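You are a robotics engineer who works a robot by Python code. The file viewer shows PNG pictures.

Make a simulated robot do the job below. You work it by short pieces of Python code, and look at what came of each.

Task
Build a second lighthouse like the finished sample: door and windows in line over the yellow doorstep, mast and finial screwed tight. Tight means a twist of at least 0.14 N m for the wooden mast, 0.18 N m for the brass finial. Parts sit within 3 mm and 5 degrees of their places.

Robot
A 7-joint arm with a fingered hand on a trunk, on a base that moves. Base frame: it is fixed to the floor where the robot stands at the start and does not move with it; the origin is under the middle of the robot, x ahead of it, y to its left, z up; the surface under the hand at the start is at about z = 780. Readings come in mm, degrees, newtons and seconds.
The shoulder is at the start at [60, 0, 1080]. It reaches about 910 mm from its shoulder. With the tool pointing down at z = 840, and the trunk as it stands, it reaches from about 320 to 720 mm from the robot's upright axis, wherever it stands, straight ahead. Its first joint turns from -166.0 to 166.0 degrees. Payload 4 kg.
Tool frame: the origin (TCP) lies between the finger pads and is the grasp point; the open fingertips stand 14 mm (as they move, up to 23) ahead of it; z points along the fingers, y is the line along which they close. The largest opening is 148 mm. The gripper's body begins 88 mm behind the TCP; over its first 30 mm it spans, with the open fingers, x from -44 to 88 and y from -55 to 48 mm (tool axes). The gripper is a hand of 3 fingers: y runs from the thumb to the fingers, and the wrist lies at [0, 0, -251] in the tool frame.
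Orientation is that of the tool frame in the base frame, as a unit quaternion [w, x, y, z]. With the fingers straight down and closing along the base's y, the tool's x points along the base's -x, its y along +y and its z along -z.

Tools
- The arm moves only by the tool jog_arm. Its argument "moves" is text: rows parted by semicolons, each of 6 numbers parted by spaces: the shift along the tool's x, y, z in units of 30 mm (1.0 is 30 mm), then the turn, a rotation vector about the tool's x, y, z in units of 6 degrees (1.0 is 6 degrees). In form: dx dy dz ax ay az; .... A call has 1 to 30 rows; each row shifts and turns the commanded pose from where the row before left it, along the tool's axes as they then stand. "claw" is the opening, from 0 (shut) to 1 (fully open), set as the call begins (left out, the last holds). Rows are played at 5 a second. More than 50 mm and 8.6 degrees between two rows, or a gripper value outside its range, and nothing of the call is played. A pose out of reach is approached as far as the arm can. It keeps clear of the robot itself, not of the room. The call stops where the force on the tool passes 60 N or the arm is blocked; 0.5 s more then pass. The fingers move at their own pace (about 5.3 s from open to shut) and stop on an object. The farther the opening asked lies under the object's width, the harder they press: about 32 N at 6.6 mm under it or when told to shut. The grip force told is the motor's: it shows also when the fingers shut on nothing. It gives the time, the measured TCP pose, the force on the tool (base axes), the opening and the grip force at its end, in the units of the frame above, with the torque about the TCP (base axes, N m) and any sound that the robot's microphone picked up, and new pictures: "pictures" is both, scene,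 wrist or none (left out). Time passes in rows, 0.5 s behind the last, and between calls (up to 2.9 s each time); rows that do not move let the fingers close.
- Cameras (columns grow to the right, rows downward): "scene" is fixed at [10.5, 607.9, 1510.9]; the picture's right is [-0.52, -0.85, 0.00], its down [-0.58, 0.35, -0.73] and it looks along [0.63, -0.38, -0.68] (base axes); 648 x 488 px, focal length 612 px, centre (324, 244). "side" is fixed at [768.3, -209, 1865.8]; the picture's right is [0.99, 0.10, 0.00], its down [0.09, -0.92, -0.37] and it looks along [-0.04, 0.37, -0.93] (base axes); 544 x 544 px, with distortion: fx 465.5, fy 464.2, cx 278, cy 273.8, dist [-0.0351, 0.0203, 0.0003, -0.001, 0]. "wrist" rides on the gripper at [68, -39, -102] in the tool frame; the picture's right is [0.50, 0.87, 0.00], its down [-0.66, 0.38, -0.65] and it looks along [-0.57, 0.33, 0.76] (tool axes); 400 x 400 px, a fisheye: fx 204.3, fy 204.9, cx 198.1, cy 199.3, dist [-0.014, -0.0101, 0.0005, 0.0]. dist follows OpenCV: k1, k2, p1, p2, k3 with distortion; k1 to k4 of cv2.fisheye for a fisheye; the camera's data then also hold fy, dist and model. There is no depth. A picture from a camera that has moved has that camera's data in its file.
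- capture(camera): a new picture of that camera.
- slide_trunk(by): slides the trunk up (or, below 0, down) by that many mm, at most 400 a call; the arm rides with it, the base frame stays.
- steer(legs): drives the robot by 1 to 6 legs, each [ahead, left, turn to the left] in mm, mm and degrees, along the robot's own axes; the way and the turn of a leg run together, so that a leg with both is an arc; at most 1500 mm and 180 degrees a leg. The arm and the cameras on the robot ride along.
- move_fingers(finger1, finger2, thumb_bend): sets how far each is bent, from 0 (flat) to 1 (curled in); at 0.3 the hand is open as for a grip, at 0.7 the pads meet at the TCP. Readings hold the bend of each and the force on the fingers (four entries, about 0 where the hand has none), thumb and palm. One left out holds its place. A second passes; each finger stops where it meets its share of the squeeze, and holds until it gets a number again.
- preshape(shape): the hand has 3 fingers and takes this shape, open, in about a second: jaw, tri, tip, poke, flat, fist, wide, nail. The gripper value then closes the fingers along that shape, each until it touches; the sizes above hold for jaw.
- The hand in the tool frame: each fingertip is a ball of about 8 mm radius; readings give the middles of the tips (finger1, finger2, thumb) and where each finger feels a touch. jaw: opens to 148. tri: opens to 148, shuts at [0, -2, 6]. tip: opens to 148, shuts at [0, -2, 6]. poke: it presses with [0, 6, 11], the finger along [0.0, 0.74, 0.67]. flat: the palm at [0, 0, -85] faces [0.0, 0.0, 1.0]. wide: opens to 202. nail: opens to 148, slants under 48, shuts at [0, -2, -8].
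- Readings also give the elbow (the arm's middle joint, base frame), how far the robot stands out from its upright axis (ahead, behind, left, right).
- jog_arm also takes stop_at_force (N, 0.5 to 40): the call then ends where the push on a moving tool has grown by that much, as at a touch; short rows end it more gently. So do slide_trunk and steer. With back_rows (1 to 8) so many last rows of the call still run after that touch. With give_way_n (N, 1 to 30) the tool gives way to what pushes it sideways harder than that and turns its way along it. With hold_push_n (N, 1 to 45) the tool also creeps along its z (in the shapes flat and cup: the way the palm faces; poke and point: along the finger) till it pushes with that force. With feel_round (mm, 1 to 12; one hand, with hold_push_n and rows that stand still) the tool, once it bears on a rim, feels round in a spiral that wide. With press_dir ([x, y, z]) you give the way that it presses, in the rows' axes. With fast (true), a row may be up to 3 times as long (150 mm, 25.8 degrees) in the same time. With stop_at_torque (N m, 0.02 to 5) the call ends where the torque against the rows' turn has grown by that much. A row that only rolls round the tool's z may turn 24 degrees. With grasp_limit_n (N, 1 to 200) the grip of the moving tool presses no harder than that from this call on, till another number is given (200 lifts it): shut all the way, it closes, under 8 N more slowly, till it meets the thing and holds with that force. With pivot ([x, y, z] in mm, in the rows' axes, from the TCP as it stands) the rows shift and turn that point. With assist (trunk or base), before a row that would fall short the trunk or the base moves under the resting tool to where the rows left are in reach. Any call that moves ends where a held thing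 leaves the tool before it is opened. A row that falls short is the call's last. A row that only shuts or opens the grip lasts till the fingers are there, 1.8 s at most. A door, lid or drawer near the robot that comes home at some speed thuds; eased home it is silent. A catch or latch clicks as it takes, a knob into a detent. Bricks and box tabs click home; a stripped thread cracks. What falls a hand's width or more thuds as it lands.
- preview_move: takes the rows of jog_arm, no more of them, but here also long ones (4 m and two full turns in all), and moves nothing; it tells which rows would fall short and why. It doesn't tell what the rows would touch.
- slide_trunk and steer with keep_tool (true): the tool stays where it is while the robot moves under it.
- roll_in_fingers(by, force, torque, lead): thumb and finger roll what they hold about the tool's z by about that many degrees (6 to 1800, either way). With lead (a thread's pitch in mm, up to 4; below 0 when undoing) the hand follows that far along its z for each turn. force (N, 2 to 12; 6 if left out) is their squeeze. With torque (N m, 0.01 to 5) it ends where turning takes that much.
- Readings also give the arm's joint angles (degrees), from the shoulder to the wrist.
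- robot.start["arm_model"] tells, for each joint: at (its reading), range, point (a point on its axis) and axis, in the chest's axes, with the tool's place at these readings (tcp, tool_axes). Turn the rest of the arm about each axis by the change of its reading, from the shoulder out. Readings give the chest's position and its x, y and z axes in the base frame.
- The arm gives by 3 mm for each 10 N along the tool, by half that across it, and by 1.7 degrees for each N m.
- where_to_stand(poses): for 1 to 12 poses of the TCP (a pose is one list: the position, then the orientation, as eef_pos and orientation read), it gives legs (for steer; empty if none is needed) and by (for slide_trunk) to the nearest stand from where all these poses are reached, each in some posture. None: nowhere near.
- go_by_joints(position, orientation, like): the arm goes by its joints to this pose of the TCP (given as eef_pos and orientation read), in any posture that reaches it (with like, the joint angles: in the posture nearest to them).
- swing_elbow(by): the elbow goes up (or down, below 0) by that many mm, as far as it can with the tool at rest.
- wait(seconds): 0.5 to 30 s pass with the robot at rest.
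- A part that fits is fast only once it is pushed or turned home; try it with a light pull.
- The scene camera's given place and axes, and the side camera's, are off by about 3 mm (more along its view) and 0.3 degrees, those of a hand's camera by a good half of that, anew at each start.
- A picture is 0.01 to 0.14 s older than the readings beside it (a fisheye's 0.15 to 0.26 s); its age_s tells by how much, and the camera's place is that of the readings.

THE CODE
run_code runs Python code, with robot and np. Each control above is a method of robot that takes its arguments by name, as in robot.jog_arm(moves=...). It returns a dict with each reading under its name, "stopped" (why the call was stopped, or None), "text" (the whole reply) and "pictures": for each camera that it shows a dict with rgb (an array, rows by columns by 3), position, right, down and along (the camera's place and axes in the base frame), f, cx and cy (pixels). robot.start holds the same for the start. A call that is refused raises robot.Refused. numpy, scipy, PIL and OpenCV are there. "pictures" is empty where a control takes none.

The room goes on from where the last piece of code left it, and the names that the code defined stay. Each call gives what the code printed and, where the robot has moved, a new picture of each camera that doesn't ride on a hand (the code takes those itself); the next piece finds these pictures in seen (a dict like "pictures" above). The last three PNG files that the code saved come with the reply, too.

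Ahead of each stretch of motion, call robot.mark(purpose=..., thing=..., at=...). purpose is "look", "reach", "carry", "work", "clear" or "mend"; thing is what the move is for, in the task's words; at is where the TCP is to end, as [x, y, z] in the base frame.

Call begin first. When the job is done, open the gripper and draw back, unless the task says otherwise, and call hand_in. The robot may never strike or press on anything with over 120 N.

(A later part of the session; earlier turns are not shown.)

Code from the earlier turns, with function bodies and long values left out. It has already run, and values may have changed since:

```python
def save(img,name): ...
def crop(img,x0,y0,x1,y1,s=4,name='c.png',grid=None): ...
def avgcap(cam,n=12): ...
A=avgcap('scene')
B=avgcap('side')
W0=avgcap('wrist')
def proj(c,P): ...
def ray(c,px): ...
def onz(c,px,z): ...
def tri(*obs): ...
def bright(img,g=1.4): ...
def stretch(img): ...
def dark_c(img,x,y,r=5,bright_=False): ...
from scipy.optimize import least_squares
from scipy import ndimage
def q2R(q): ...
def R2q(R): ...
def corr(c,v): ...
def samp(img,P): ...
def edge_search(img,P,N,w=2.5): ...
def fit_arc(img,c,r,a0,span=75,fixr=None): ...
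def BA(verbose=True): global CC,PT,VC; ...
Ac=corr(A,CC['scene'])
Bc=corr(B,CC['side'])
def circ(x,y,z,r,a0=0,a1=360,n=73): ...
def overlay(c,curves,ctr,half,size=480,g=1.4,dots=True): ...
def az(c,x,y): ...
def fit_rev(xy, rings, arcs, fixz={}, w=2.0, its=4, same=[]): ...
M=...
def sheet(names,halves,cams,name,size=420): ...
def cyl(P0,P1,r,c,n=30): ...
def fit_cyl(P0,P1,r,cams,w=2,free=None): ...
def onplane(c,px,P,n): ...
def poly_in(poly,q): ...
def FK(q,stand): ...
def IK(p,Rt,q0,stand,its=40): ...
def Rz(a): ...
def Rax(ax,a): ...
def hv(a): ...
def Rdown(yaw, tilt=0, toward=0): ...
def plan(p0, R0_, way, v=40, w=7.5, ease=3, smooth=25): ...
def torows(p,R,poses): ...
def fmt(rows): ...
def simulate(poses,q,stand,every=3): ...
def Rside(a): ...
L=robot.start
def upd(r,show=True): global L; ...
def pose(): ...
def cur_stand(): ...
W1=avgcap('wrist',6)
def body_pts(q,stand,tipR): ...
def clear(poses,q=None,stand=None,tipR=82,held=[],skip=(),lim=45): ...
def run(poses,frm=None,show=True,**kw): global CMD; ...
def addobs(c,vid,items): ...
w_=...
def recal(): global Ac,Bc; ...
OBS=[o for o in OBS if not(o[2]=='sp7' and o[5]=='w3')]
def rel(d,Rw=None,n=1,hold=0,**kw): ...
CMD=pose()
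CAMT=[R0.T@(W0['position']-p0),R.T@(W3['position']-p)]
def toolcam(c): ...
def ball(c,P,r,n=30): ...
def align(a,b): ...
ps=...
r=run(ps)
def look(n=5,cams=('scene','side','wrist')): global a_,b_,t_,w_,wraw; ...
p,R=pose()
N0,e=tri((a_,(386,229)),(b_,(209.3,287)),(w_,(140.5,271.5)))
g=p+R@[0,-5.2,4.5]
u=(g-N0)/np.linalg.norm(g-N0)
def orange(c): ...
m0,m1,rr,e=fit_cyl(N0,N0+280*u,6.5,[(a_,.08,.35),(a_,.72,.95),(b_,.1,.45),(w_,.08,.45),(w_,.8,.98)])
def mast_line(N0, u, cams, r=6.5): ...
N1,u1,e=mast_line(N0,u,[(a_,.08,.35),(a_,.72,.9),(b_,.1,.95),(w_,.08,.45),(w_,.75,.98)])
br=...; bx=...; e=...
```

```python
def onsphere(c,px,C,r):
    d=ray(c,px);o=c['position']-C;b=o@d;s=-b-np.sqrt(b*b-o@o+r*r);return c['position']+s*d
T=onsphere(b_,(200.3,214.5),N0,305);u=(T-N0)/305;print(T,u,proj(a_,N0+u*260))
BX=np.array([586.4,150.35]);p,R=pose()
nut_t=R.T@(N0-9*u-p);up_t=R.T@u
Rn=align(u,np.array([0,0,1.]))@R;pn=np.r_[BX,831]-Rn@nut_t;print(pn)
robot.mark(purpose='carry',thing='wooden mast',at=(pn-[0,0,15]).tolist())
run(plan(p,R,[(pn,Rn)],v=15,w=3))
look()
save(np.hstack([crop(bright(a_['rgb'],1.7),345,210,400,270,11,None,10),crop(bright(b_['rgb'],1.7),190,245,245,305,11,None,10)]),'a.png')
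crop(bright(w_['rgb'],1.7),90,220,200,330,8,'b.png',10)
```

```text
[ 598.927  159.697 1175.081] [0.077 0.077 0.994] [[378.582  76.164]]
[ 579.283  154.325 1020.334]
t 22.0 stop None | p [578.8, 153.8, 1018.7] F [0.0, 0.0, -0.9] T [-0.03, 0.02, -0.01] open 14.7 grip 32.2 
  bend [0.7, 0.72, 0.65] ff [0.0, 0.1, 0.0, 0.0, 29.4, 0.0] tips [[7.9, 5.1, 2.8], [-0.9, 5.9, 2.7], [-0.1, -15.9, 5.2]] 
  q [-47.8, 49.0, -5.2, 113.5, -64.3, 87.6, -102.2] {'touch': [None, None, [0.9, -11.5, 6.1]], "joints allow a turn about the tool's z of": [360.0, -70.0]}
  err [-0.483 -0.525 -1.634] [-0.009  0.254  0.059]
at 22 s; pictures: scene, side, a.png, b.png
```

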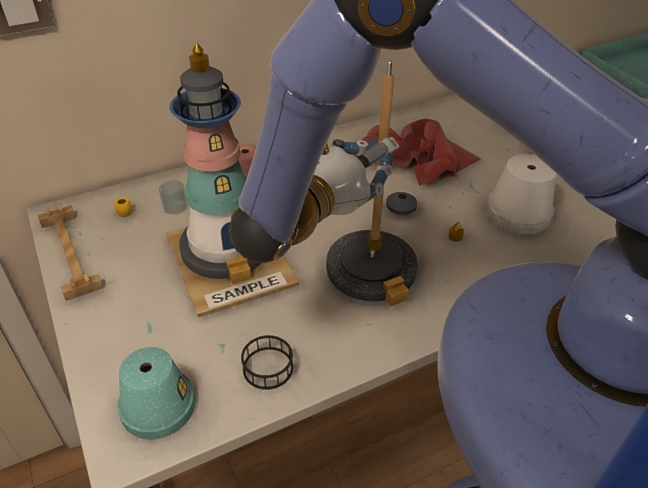

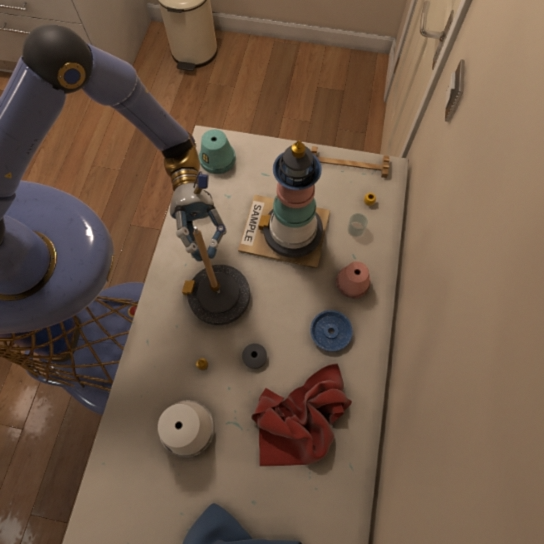

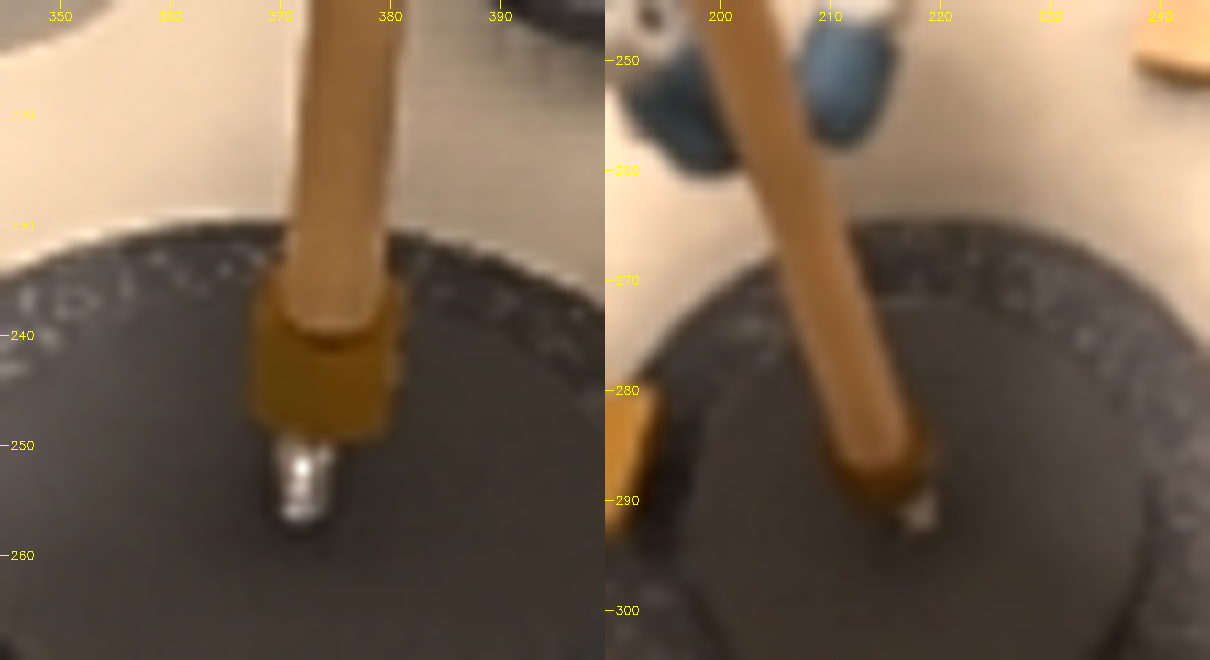

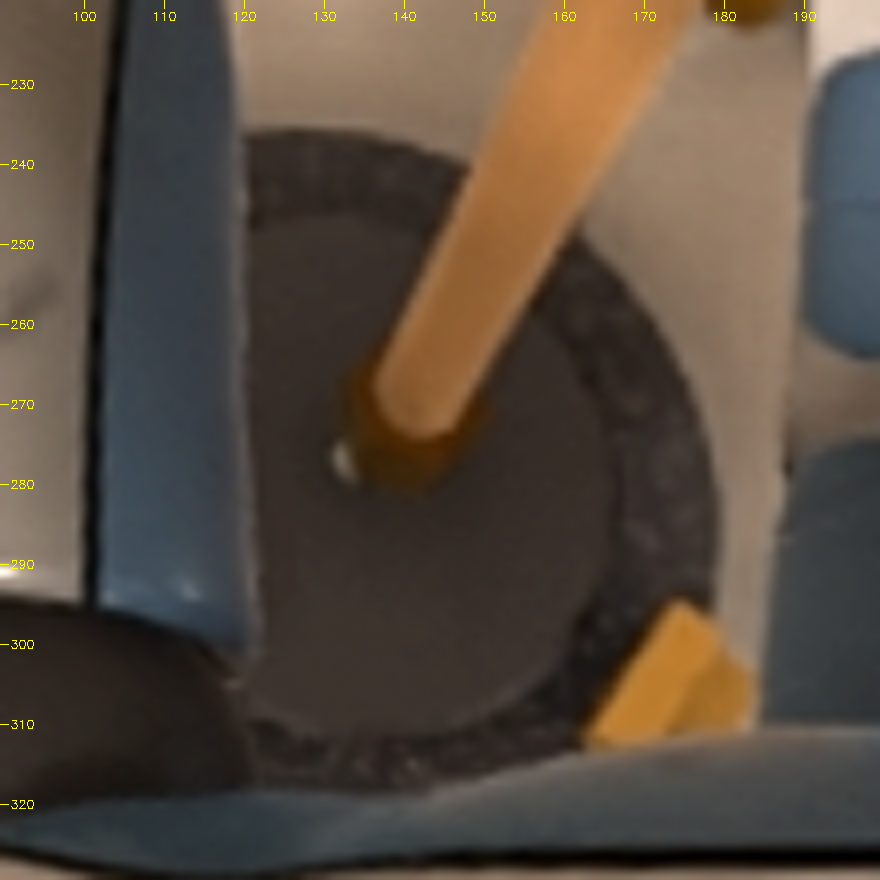

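```python
print(tri((a_,(374.3,241.2)),(b_,(214.5,286.3)),(w_,(140.7,271.7))))
print(tri((a_,(374.6,236.2)),(b_,(213.8,284.7)),(w_,(141.7,269.2))))
print('studbase',tri((a_,(371.5,256)),(b_,(217.9,291.3)),(w_,(133.3,277.2))))
def ideal(c,zs=(830,848),r=9.5): return [*cyl(np.r_[BX,850],np.r_[BX,1120],6.5,c,40)]+[circ(*BX,z,r,n=25) for z in zs]+[circ(*BX,807,49,n=50),circ(*BX,807,3,n=13),circ(*BX,1143,3,n=13)]
save(np.vstack([np.hstack([overlay(c,ideal(c),[*BX,z],h,480,1.7) for c,h in ((a_,25),(b_,20),(w_,42))]) for z in (835,1110)]),'a.png')
```

```text
(array([583.909, 150.351, 844.359]), [array([-0.51,  0.1 ]), array([0.51, 0.  ]), array([1.34, 0.06])])
(array([584.012, 150.533, 855.054]), [array([-0.53,  0.18]), array([ 0.69, -0.06]), array([1.71, 0.04])])
studbase (array([588.259, 150.733, 808.547]), [array([-0.75, -0.21]), array([0.76, 0.15]), array([1.83, 0.59])])
at 22 s; pictures: a.png
```

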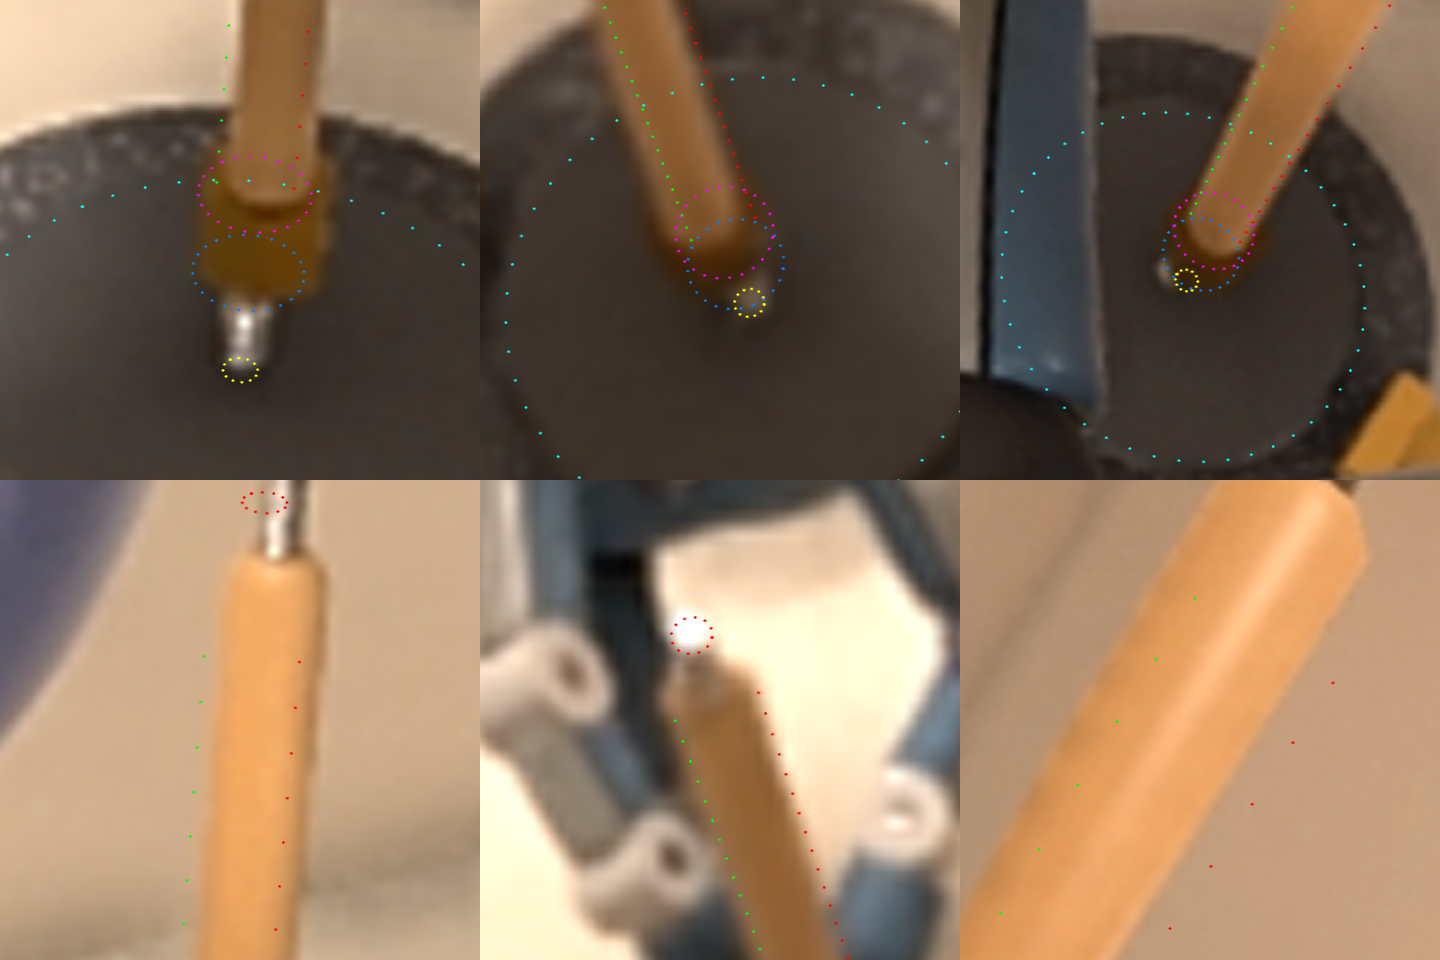

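```python
W6=wraw
addobs(W6,'w6',[('sp4',4,.3)])
OBS.append(('wrist',W6,'stb',np.array([133.9,277.0]),.7,'w6'));OBS.append(('scene',A,'stb',np.array([371.5,256.3]),.5,None));OBS.append(('side',B,'stb',np.array([217.9,291.3]),.5,None))
save(overlay(w_,[np.array(list(PT.values()))]+[circ(*M['saucer'][0],791.5,8)],w_['position']+w_['along']*100,200,1400,1.5),'a.png')
print({k:proj(w_,PT[k])[0] for k in ('saucer','board1','roof','sp3','sp6')})
```

```text
sp4 [200.827 270.696] [3.5   6.878]
{'saucer': array([ 46.83 , 169.113]), 'board1': array([ 75.914, 332.853]), 'roof': array([131.373, 188.134]), 'sp3': array([166.972, 188.65 ]), 'sp6': array([233.985, 268.128])}
at 22 s; pictures: a.png
```

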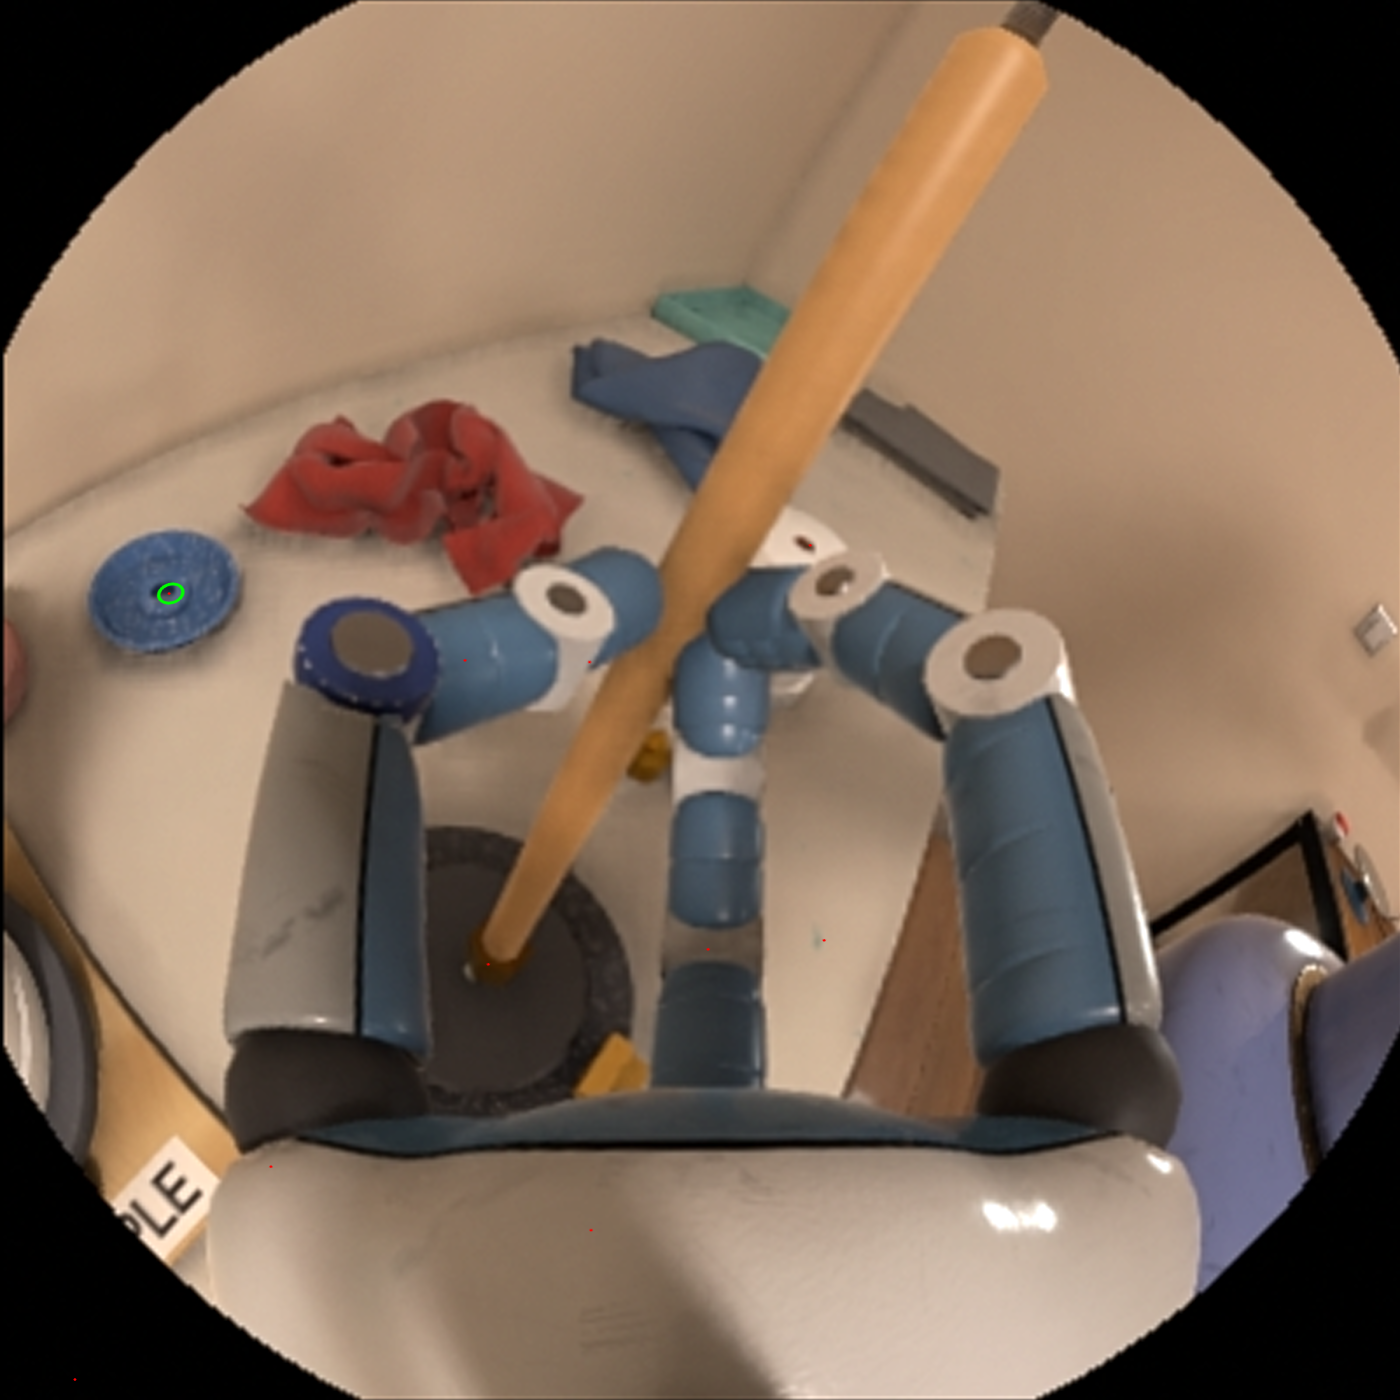

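```python
OBS=[o for o in OBS if not(o[2]=='sp4' and o[5]=='w6')]
addobs(W6,'w6',[('sp6',5,.4),('saucer',5,.35),('white',5,.3)])
BA();recal();print(VC)
a_=dict(Ac,rgb=a_['rgb']);b_=dict(Bc,rgb=b_['rgb']);w_=corr(W6,CC['wrist']+VC['w6'])
print(tri((a_,(374.3,241.2)),(b_,(214.5,286.3)),(w_,(140.7,271.7))))
N0,e=tri((a_,(374.6,236.2)),(b_,(213.8,284.7)),(w_,(141.7,269.2)));print(N0,e)
print(mast_line(N0,np.array([0,0,1.]),[(a_,.03,.3),(a_,.75,.95),(b_,.05,.9),(w_,.05,.4),(w_,.72,.93)]))
bx,br,e=fit_rev((586.5,150.5),[(801,75)],[(Ac,0,100,260),(Bc,0,100,200),(corr(W1,CC['wrist']+VC['w1']),0,100,260),(corr(W0,CC['wrist']+VC['w0']),0,100,260),(w_,0,110,210)],w=1.5);print(bx,br,e,PT['stud'])
```

```text
sp6 [233.985 268.128] [-1.991 -0.159]
saucer [ 46.83  169.113] [-1.826 -1.049]
white [229.994 155.27 ] [-1.537 -0.296]
{'scene': array([ 3.838,  1.128, -0.796,  0.08 ,  0.425, -0.066]), 'side': array([ 1.064, -0.923, -1.952, -0.048,  0.016, -0.276]), 'wrist': array([ 1.661, -0.418, -1.302, -0.176,  0.13 , -0.103])} table 781.1313447705579 cost 21.161330592912122
bead [944.838 459.153 808.276]
board1 [616.073 275.852 788.701]
board2 [637.098 442.472 788.778]
board3 [841.2   417.897 789.923]
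corner [1051.493  611.326  781.138]
nut [1020.617  563.405  811.647]
pink [912.226 220.97  853.553]
r1 [788.794 554.093 802.816]
r2 [794.367 613.603 802.396]
roof [692.256   9.697 807.535]
sampletip [ 749.687  343.414 1160.411]
saucer [865.507  89.139 792.272]
sp1 [566.743 434.738 781.128]
sp2 [656.448 514.747 781.144]
sp3 [643.059 -69.691 781.143]
sp4 [496.244  62.335 781.123]
sp5 [488.443 223.812 781.115]
sp6 [433.918  17.388 781.114]
sp7 [869.331 548.127 781.123]
sp8 [894.118 516.294 781.14 ]
sp9 [730.921 620.84  781.157]
stb [587.139 151.437 809.105]
stud [586.994 151.63  825.28 ]
teal [519.338 552.206 868.651]
white [ 564.956 -166.47   886.398]
wt [733.175 586.796 812.819]
{'w0': array([-0.178, -0.147, -0.133, -0.001, -0.007,  0.01 ]), 'w1': array([-0.19 ,  0.116, -0.117, -0.018, -0.037,  0.027]), 'w2': array([-0.786,  0.022,  0.113, -0.014, -0.009, -0.037]), 'w3': array([ 0.9  , -0.189,  0.14 ,  0.013,  0.014,  0.018]), 'w6': array([ 0.509,  0.15 , -0.054, -0.004,  0.061, -0.034])}
(array([583.082, 151.276, 845.365]), [array([0.1 , 0.14]), array([-0.11, -0.09]), array([-0.26, -0.27])])
[583.189 151.46  856.041] [array([0.08, 0.22]), array([ 0.08, -0.15]), array([ 0.07, -0.31])]
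(array([584.462, 150.461, 856.041]), array([ 0.014, -0.015,  1.   ]), np.float64(1.835171657117902))
[587.272 151.328] [[801.711  75.255]] 0.18014019589403926 [586.994 151.63  825.28 ]
at 22 s; pictures: none, as the robot has not moved
```

```python
BX=np.array([587.1,151.5])
p,R=CMD;Rc=align(np.array([.016,-.016,1]),np.array([0,0,1.]));Nb=np.array([583.1,151.4,835.])
pn=np.r_[BX,828]+Rc@(p-Nb)
run(plan(p,R,[(pn,Rc@R)],v=6,w=2,ease=1),frm=CMD)
look()
save(np.vstack([np.hstack([overlay(c,ideal(c,(828,849)),[*BX,z],h,480,1.7) for c,h in ((a_,25),(b_,20),(w_,42))]) for z in (835,1110)]),'a.png')
```

```text
t 23.1 stop None | p [580.7, 156.6, 1011.5] F [0.2, -0.2, -1.2] T [-0.02, 0.03, 0.0] open 14.7 grip 31.8 
  bend [0.7, 0.72, 0.65] ff [0.1, 0.0, 0.0, 0.0, 29.4, 0.0] tips [[7.9, 5.1, 2.8], [-0.9, 5.9, 2.7], [-0.1, -15.9, 5.2]] 
  q [-48.2, 51.0, -5.4, 112.2, -64.2, 88.1, -100.8] {'touch': [None, None, [-0.1, -12.3, 6.2]], "joints allow a turn about the tool's z of": [360.0, -70.0]}
  err [ 0.381 -0.789 -1.679] [ 0.352  0.085 -0.075]
at 23 s; pictures: scene, side, a.png
```

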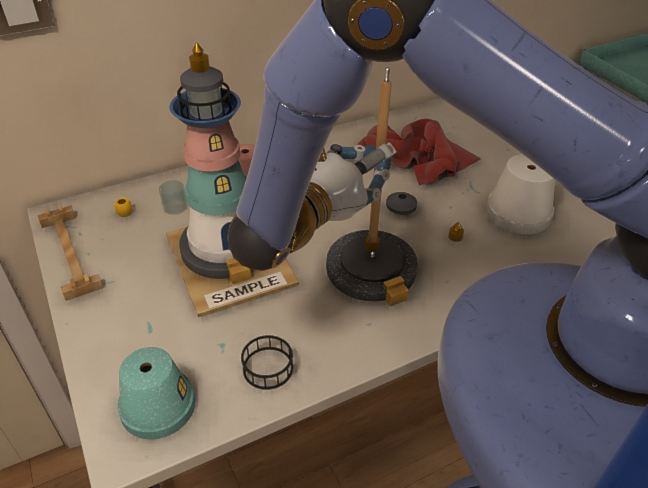

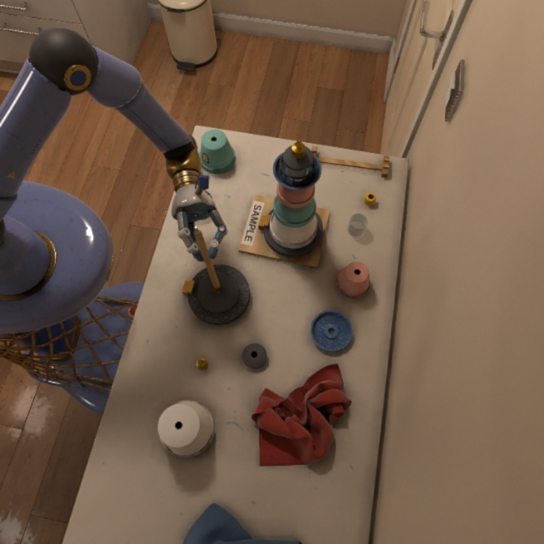

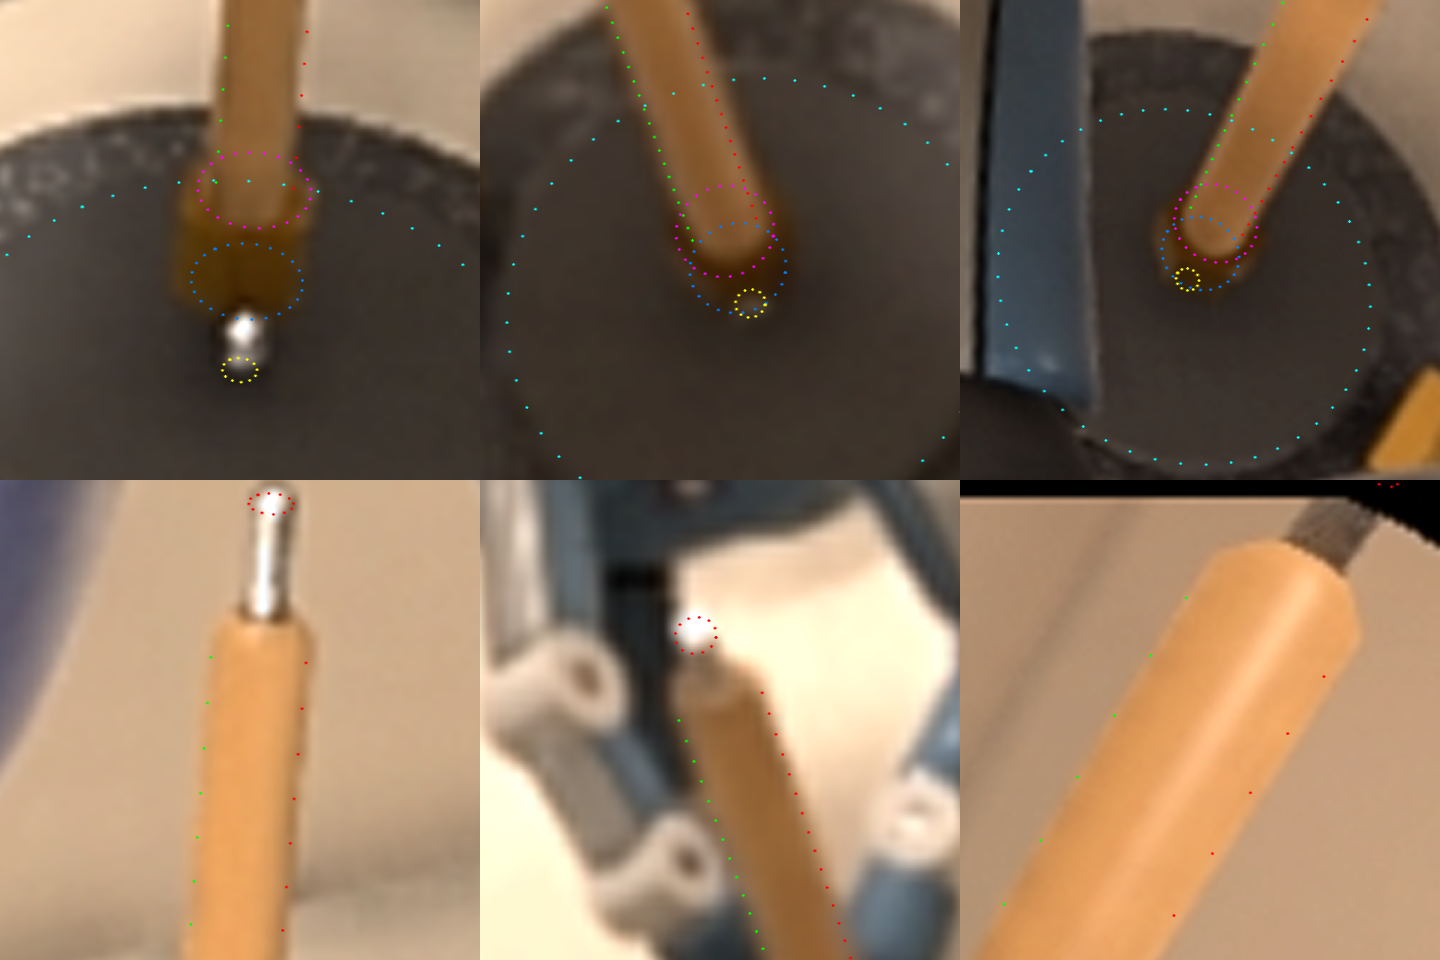

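```python
p,R=CMD
ps=[(p+[-0.7,-0.6,-1],R)]+[(p+[-0.7,-0.6,-1-1.5*i],R) for i in range(1,14)]
run(ps,frm=CMD,stop_at_force=4)
look()
save(np.vstack([np.hstack([overlay(c,ideal(c,(828,849)),[*BX,z],h,480,1.7) for c,h in ((a_,25),(b_,20),(w_,42))]) for z in (835,1110)]),'a.png')
```

```text
t 24.8 stop stopped in row 6: the force on the tool changed by as much as was asked; the commanded pose now lies on the row's line, as far along as the tool got | p [579.5, 156.2, 1006.3] F [-0.8, 0.4, 0.9] T [0.02, 0.02, 0.01] open 14.6 grip 31.9 
  bend [0.7, 0.72, 0.65] ff [0.0, 0.1, 0.1, 0.0, 29.9, 0.1] tips [[8.7, 5.3, 2.9], [-0.9, 5.9, 2.7], [-0.1, -15.9, 5.2]] 
  q [-48.2, 51.7, -5.3, 112.1, -64.2, 87.9, -100.2] {'touch': [None, None, [0.6, -12.8, 7.1]], "joints allow a turn about the tool's z of": [360.0, -70.0], 'stopped in row 6': "the force on the tool changed by as much as was asked; the commanded pose now lies on the row's line, as far along as the tool got"}
time_s: 24.8
eef_pos: [579.5, 156.2, 1006.3]
orientation: [0.354, 0.583, -0.454, 0.574]
ft_force: [-0.8, 0.4, 0.9]
torque: [0.02, 0.02, 0.01]
opening: 14.6
finger_force: 31.9
shape: jaw
bend: [0.7, 0.72, 0.65]
finger forces: [0.0, 0.1, 0.1, 0.0, 29.9, 0.1]
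fingertips: [[8.7, 5.3, 2.9], [-0.9, 5.9, 2.7], [-0.1, -15.9, 5.2]]
touch: [-, -, [0.6, -12.8, 7.1]]
joint angles: [-48.2, 51.7, -5.3, 112.1, -64.2, 87.9, -100.2]
elbow: [387.8, 317.1, 1327.3]
joints allow a turn about the tool's z of: [360.0, -70.0]
trunk travel left (down, up): [-584.0, 6.0]
robot x, y, heading: [131.3, 106.2, -0.2]
stands out: [493.0, 329.0, 339.0, 290.0]
chest position: [132.7, 108.0, 1149.0]
chest axes: [[1.0, -0.0052, 0.0001], [0.0052, 1.0, -0.0002], [-0.0001, 0.0002, 1.0]]
stopped in row 6: the force on the tool changed by as much as was asked; the commanded pose now lies on the row's line, as far along as the tool got
at 25 s; pictures: scene, side, a.png
```

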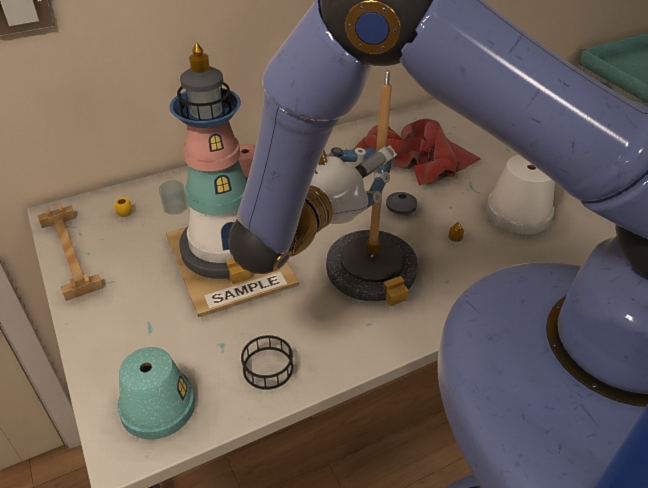

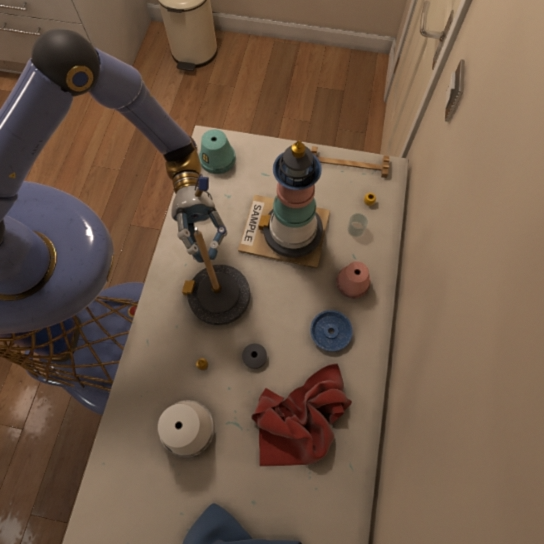

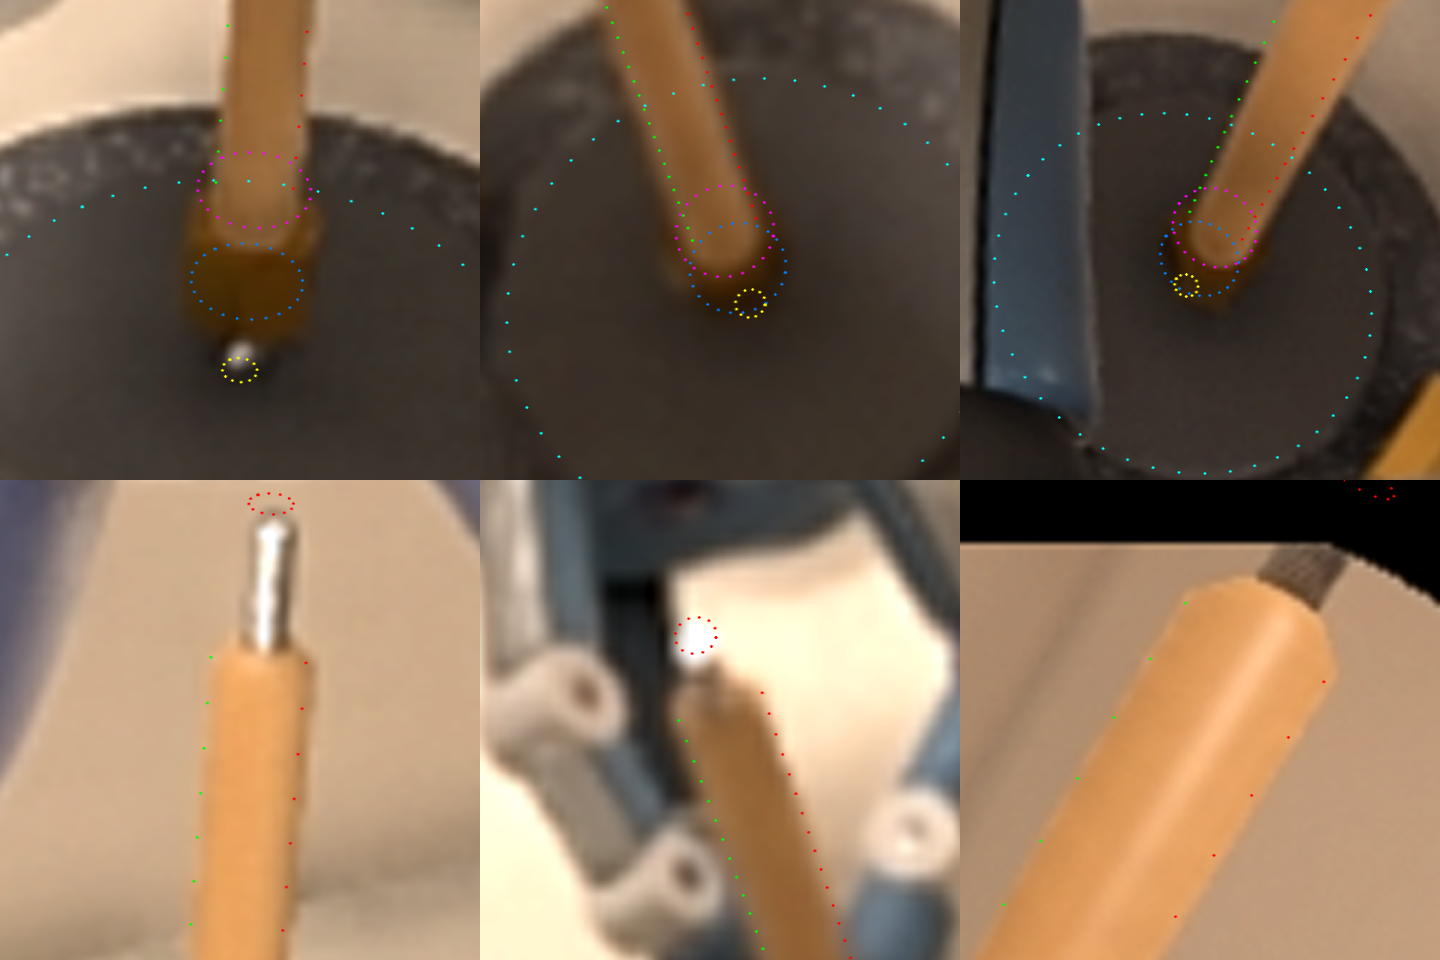

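```python
p,R=pose();ax_t=R.T@(np.r_[BX,p[2]]-p);print(ax_t)
robot.mark(purpose='work',thing='wooden mast',at=p.tolist())
C=p+R@(0.5*(ax_t+[0,-5.2,4.5]))
ps=[(C+Rz(-a)@(p-C),Rz(-a)@R) for a in [0,0,0,1,3,6,9,12,15,18,21,24,26,27]]
clear(ps,tipR=15,lim=80);print(robot.preview_move(moves=fmt(torows(p,R,ps)))['text'])
```

```text
[ 0.043 -5.519  7.028]
rows 14 ikerr 0.0 qend [ -40.   61.   -7.   87.  -47.  103. -111.] qmin [ -48.   52.   -7.   87.  -64.   88. -111.] qmax [ -40.   61.   -5.  112.  -47.  103. -100.] {'sample': (46, 'hand', 13)}
every row is in reach
fingertips at the last pose, as now bent (base frame): [[575.0, 156.0, 1015.0], [575.0, 157.0, 1005.0], [597.0, 153.0, 1008.0]]
at 25 s; pictures: scene, side
```

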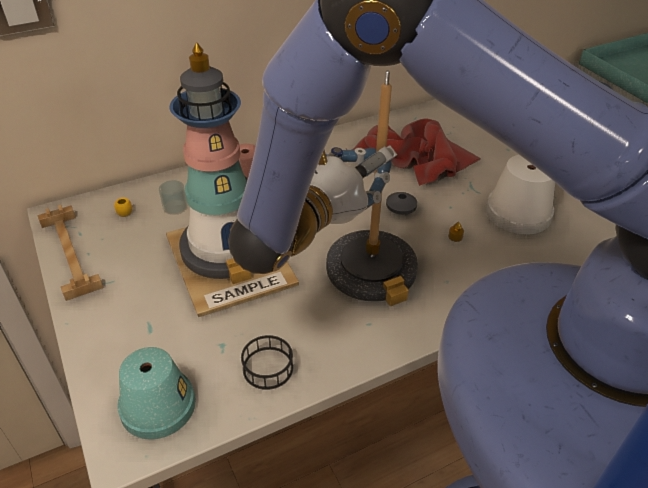

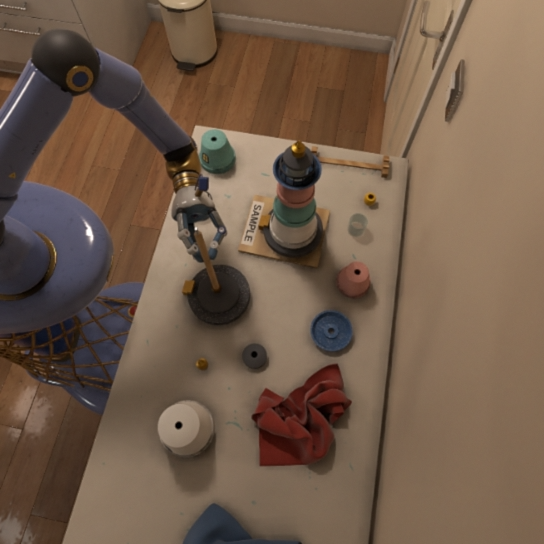

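```python
run(ps,hold_push_n=4,press_dir=(R.T@[0,0,-1.]).tolist());print(L['text'][-300:])
look()
save(np.vstack([np.hstack([overlay(c,ideal(c,(822,843)),[*BX,z],h,480,1.7) for c,h in ((a_,25),(b_,20),(w_,42))]) for z in (835,1110)]),'a.png')
crop(bright(w_['rgb']),0,0,400,400,2,'b.png',20)
```

```text
t 27.9 stop None | p [581.2, 159.5, 1003.3] F [-0.5, -0.4, -0.3] T [0.01, -0.03, -0.01] open 14.6 grip 32.2 
  bend [0.7, 0.72, 0.65] ff [0.0, 0.0, 0.1, 0.0, 29.5, 0.1] tips [[8.7, 5.3, 2.9], [-0.8, 5.9, 4.2], [-0.1, -15.9, 5.2]] 
  q [-40.4, 60.9, -6.2, 87.3, -46.9, 103.1, -110.4] {'touch': [None, None, [1.0, -13.0, 5.7]], "joints allow a turn about the tool's z of": [350.0, -70.0]}
  err [-0.686  0.505 -3.   ] [-0.062 -0.136  0.291]
oints allow a turn about the tool's z of: [350.0, -70.0]
trunk travel left (down, up): [-584.0, 6.0]
robot x, y, heading: [131.3, 106.2, -0.2]
stands out: [529.0, 329.0, 349.0, 290.0]
chest position: [132.8, 108.0, 1149.0]
chest axes: [[1.0, -0.0052, 0.0], [0.0052, 1.0, -0.0002], [0.0, 0.0002, 1.0]]
at 28 s; pictures: scene, side, a.png, b.png
```

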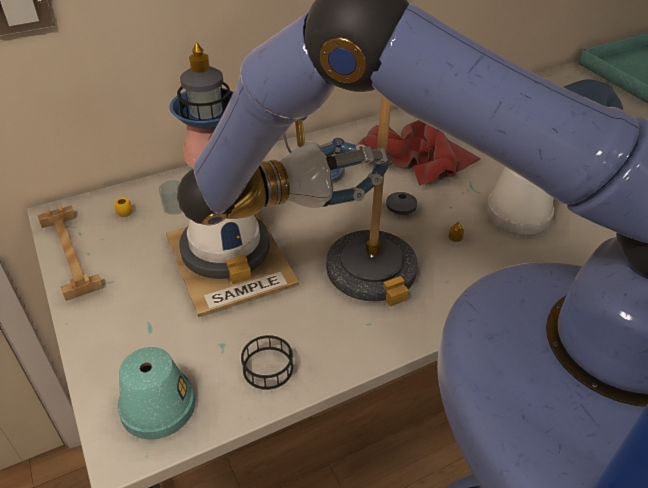

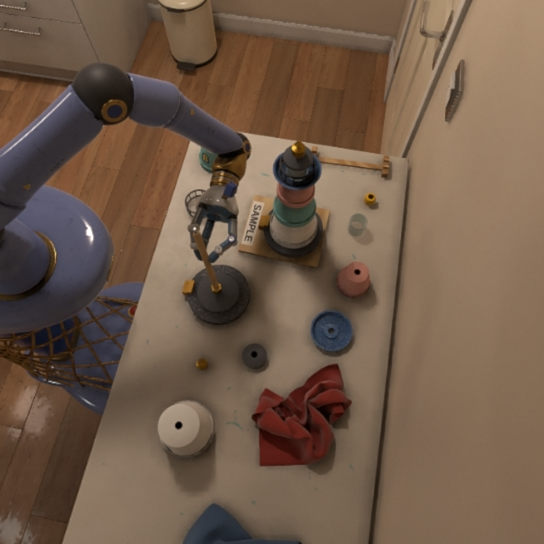

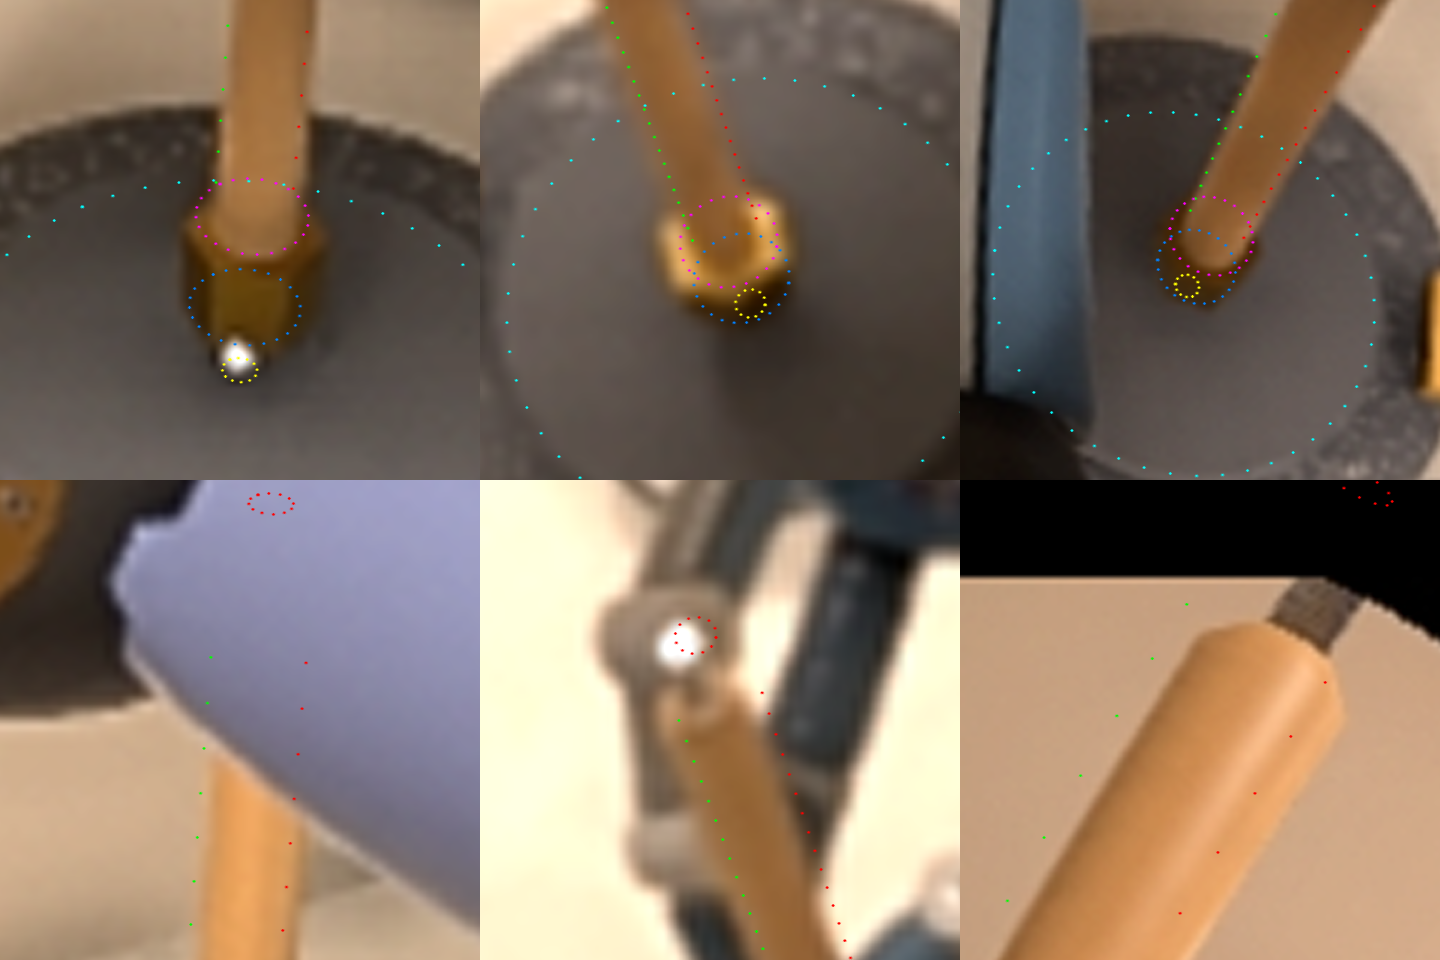

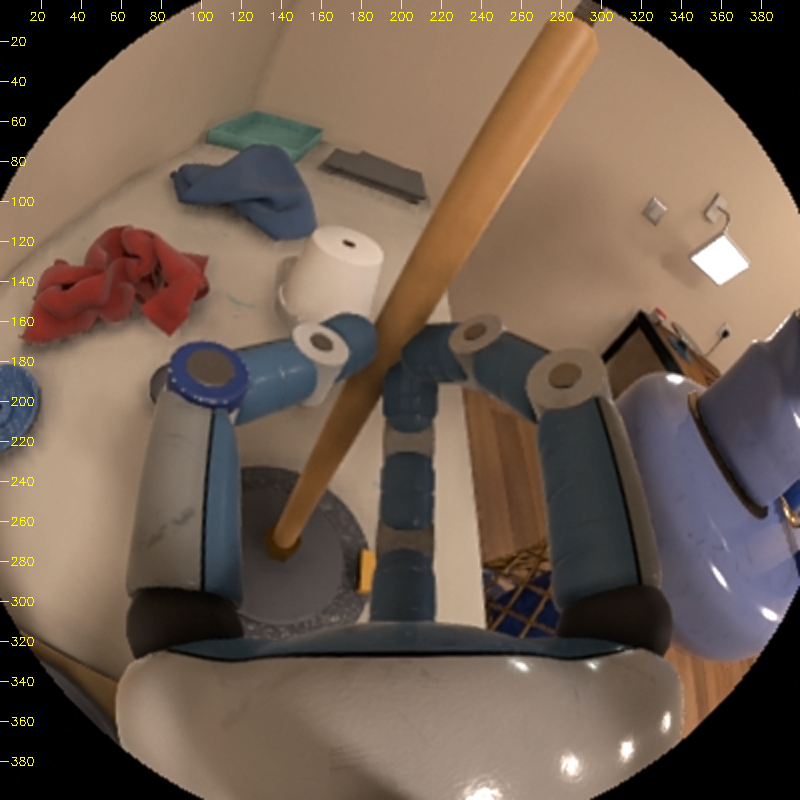

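```python
CMD=pose();p,R=CMD
ps=[(p+[min(i,2)*0.5,0,-1.0*i],R) for i in range(1,12)]
r=run(ps,frm=CMD,stop_at_force=6,show=False);upd(r)
upd(robot.wait(seconds=0.5))
look()
save(np.vstack([np.hstack([overlay(c,ideal(c,(822,843)),[*BX,z],h,480,1.7) for c,h in ((a_,25),(b_,20),(w_,42))]) for z in (835,1110)]),'a.png')
```

```text
time_s: 30.5
eef_pos: [583.2, 158.9, 998.2]
orientation: [-0.477, -0.461, 0.576, -0.478]
ft_force: [-0.1, -0.5, 2.5]
torque: [-0.05, -0.02, 0.01]
opening: 14.6
finger_force: 32.2
shape: jaw
bend: [0.7, 0.72, 0.65]
finger forces: [0.1, 0.0, 0.0, 0.0, 30.2, 0.0]
fingertips: [[8.7, 5.3, 2.9], [-0.9, 6.0, 3.0], [-0.1, -15.9, 5.2]]
touch: [-, -, [0.7, -11.8, 5.7]]
joint angles: [-40.3, 62.0, -6.2, 86.5, -46.9, 103.0, -110.2]
elbow: [435.6, 306.1, 1275.6]
joints allow a turn about the tool's z of: [350.0, -70.0]
trunk travel left (down, up): [-584.0, 6.0]
robot x, y, heading: [131.3, 106.2, -0.2]
stands out: [531.0, 329.0, 349.0, 290.0]
chest position: [132.8, 107.9, 1148.9]
chest axes: [[1.0, -0.0051, 0.0], [0.0051, 1.0, -0.0001], [0.0, 0.0001, 1.0]]
stopped in row 10: the force on the tool changed by as much as was asked; the commanded pose now lies on the row's line, as far along as the tool got
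t 30.5 stop stopped in row 10: the force on the tool changed by as much as was asked; the commanded pose now lies on the row's line, as far along as the tool got | p [583.2, 158.9, 998.2] F [-0.1, -0.5, 2.5] T [-0.05, -0.02, 0.01] open 14.6 grip 32.2 
  bend [0.7, 0.72, 0.65] ff [0.1, 0.0, 0.0, 0.0, 30.2, 0.0] tips [[8.7, 5.3, 2.9], [-0.9, 6.0, 3.0], [-0.1, -15.9, 5.2]] 
  q [-40.3, 62.0, -6.2, 86.5, -46.9, 103.0, -110.2] {'touch': [None, None, [0.7, -11.8, 5.7]], "joints allow a turn about the tool's z of": [350.0, -70.0], 'stopped in row 10': "the force on the tool changed by as much as was asked; the commanded pose now lies on the row's line, as far along as the tool got"}
t 31.0 stop None | p [583.2, 158.9, 998.2] F [1.6, 0.1, 3.0] T [-0.01, -0.07, -0.02] open 14.6 grip 32.0 
  bend [0.7, 0.72, 0.65] ff [0.1, 0.1, 0.0, 0.1, 30.1, 0.1] tips [[8.7, 5.3, 2.9], [-0.9, 6.0, 3.0], [-0.1, -15.9, 5.2]] 
  q [-40.3, 62.0, -6.2, 86.5, -46.9, 103.0, -110.2] {'mean force': [0.5, -0.38, 2.46], 'touch': [None, None, [1.1, -12.2, 6.4]]}
at 31 s; pictures: scene, side, a.png
```

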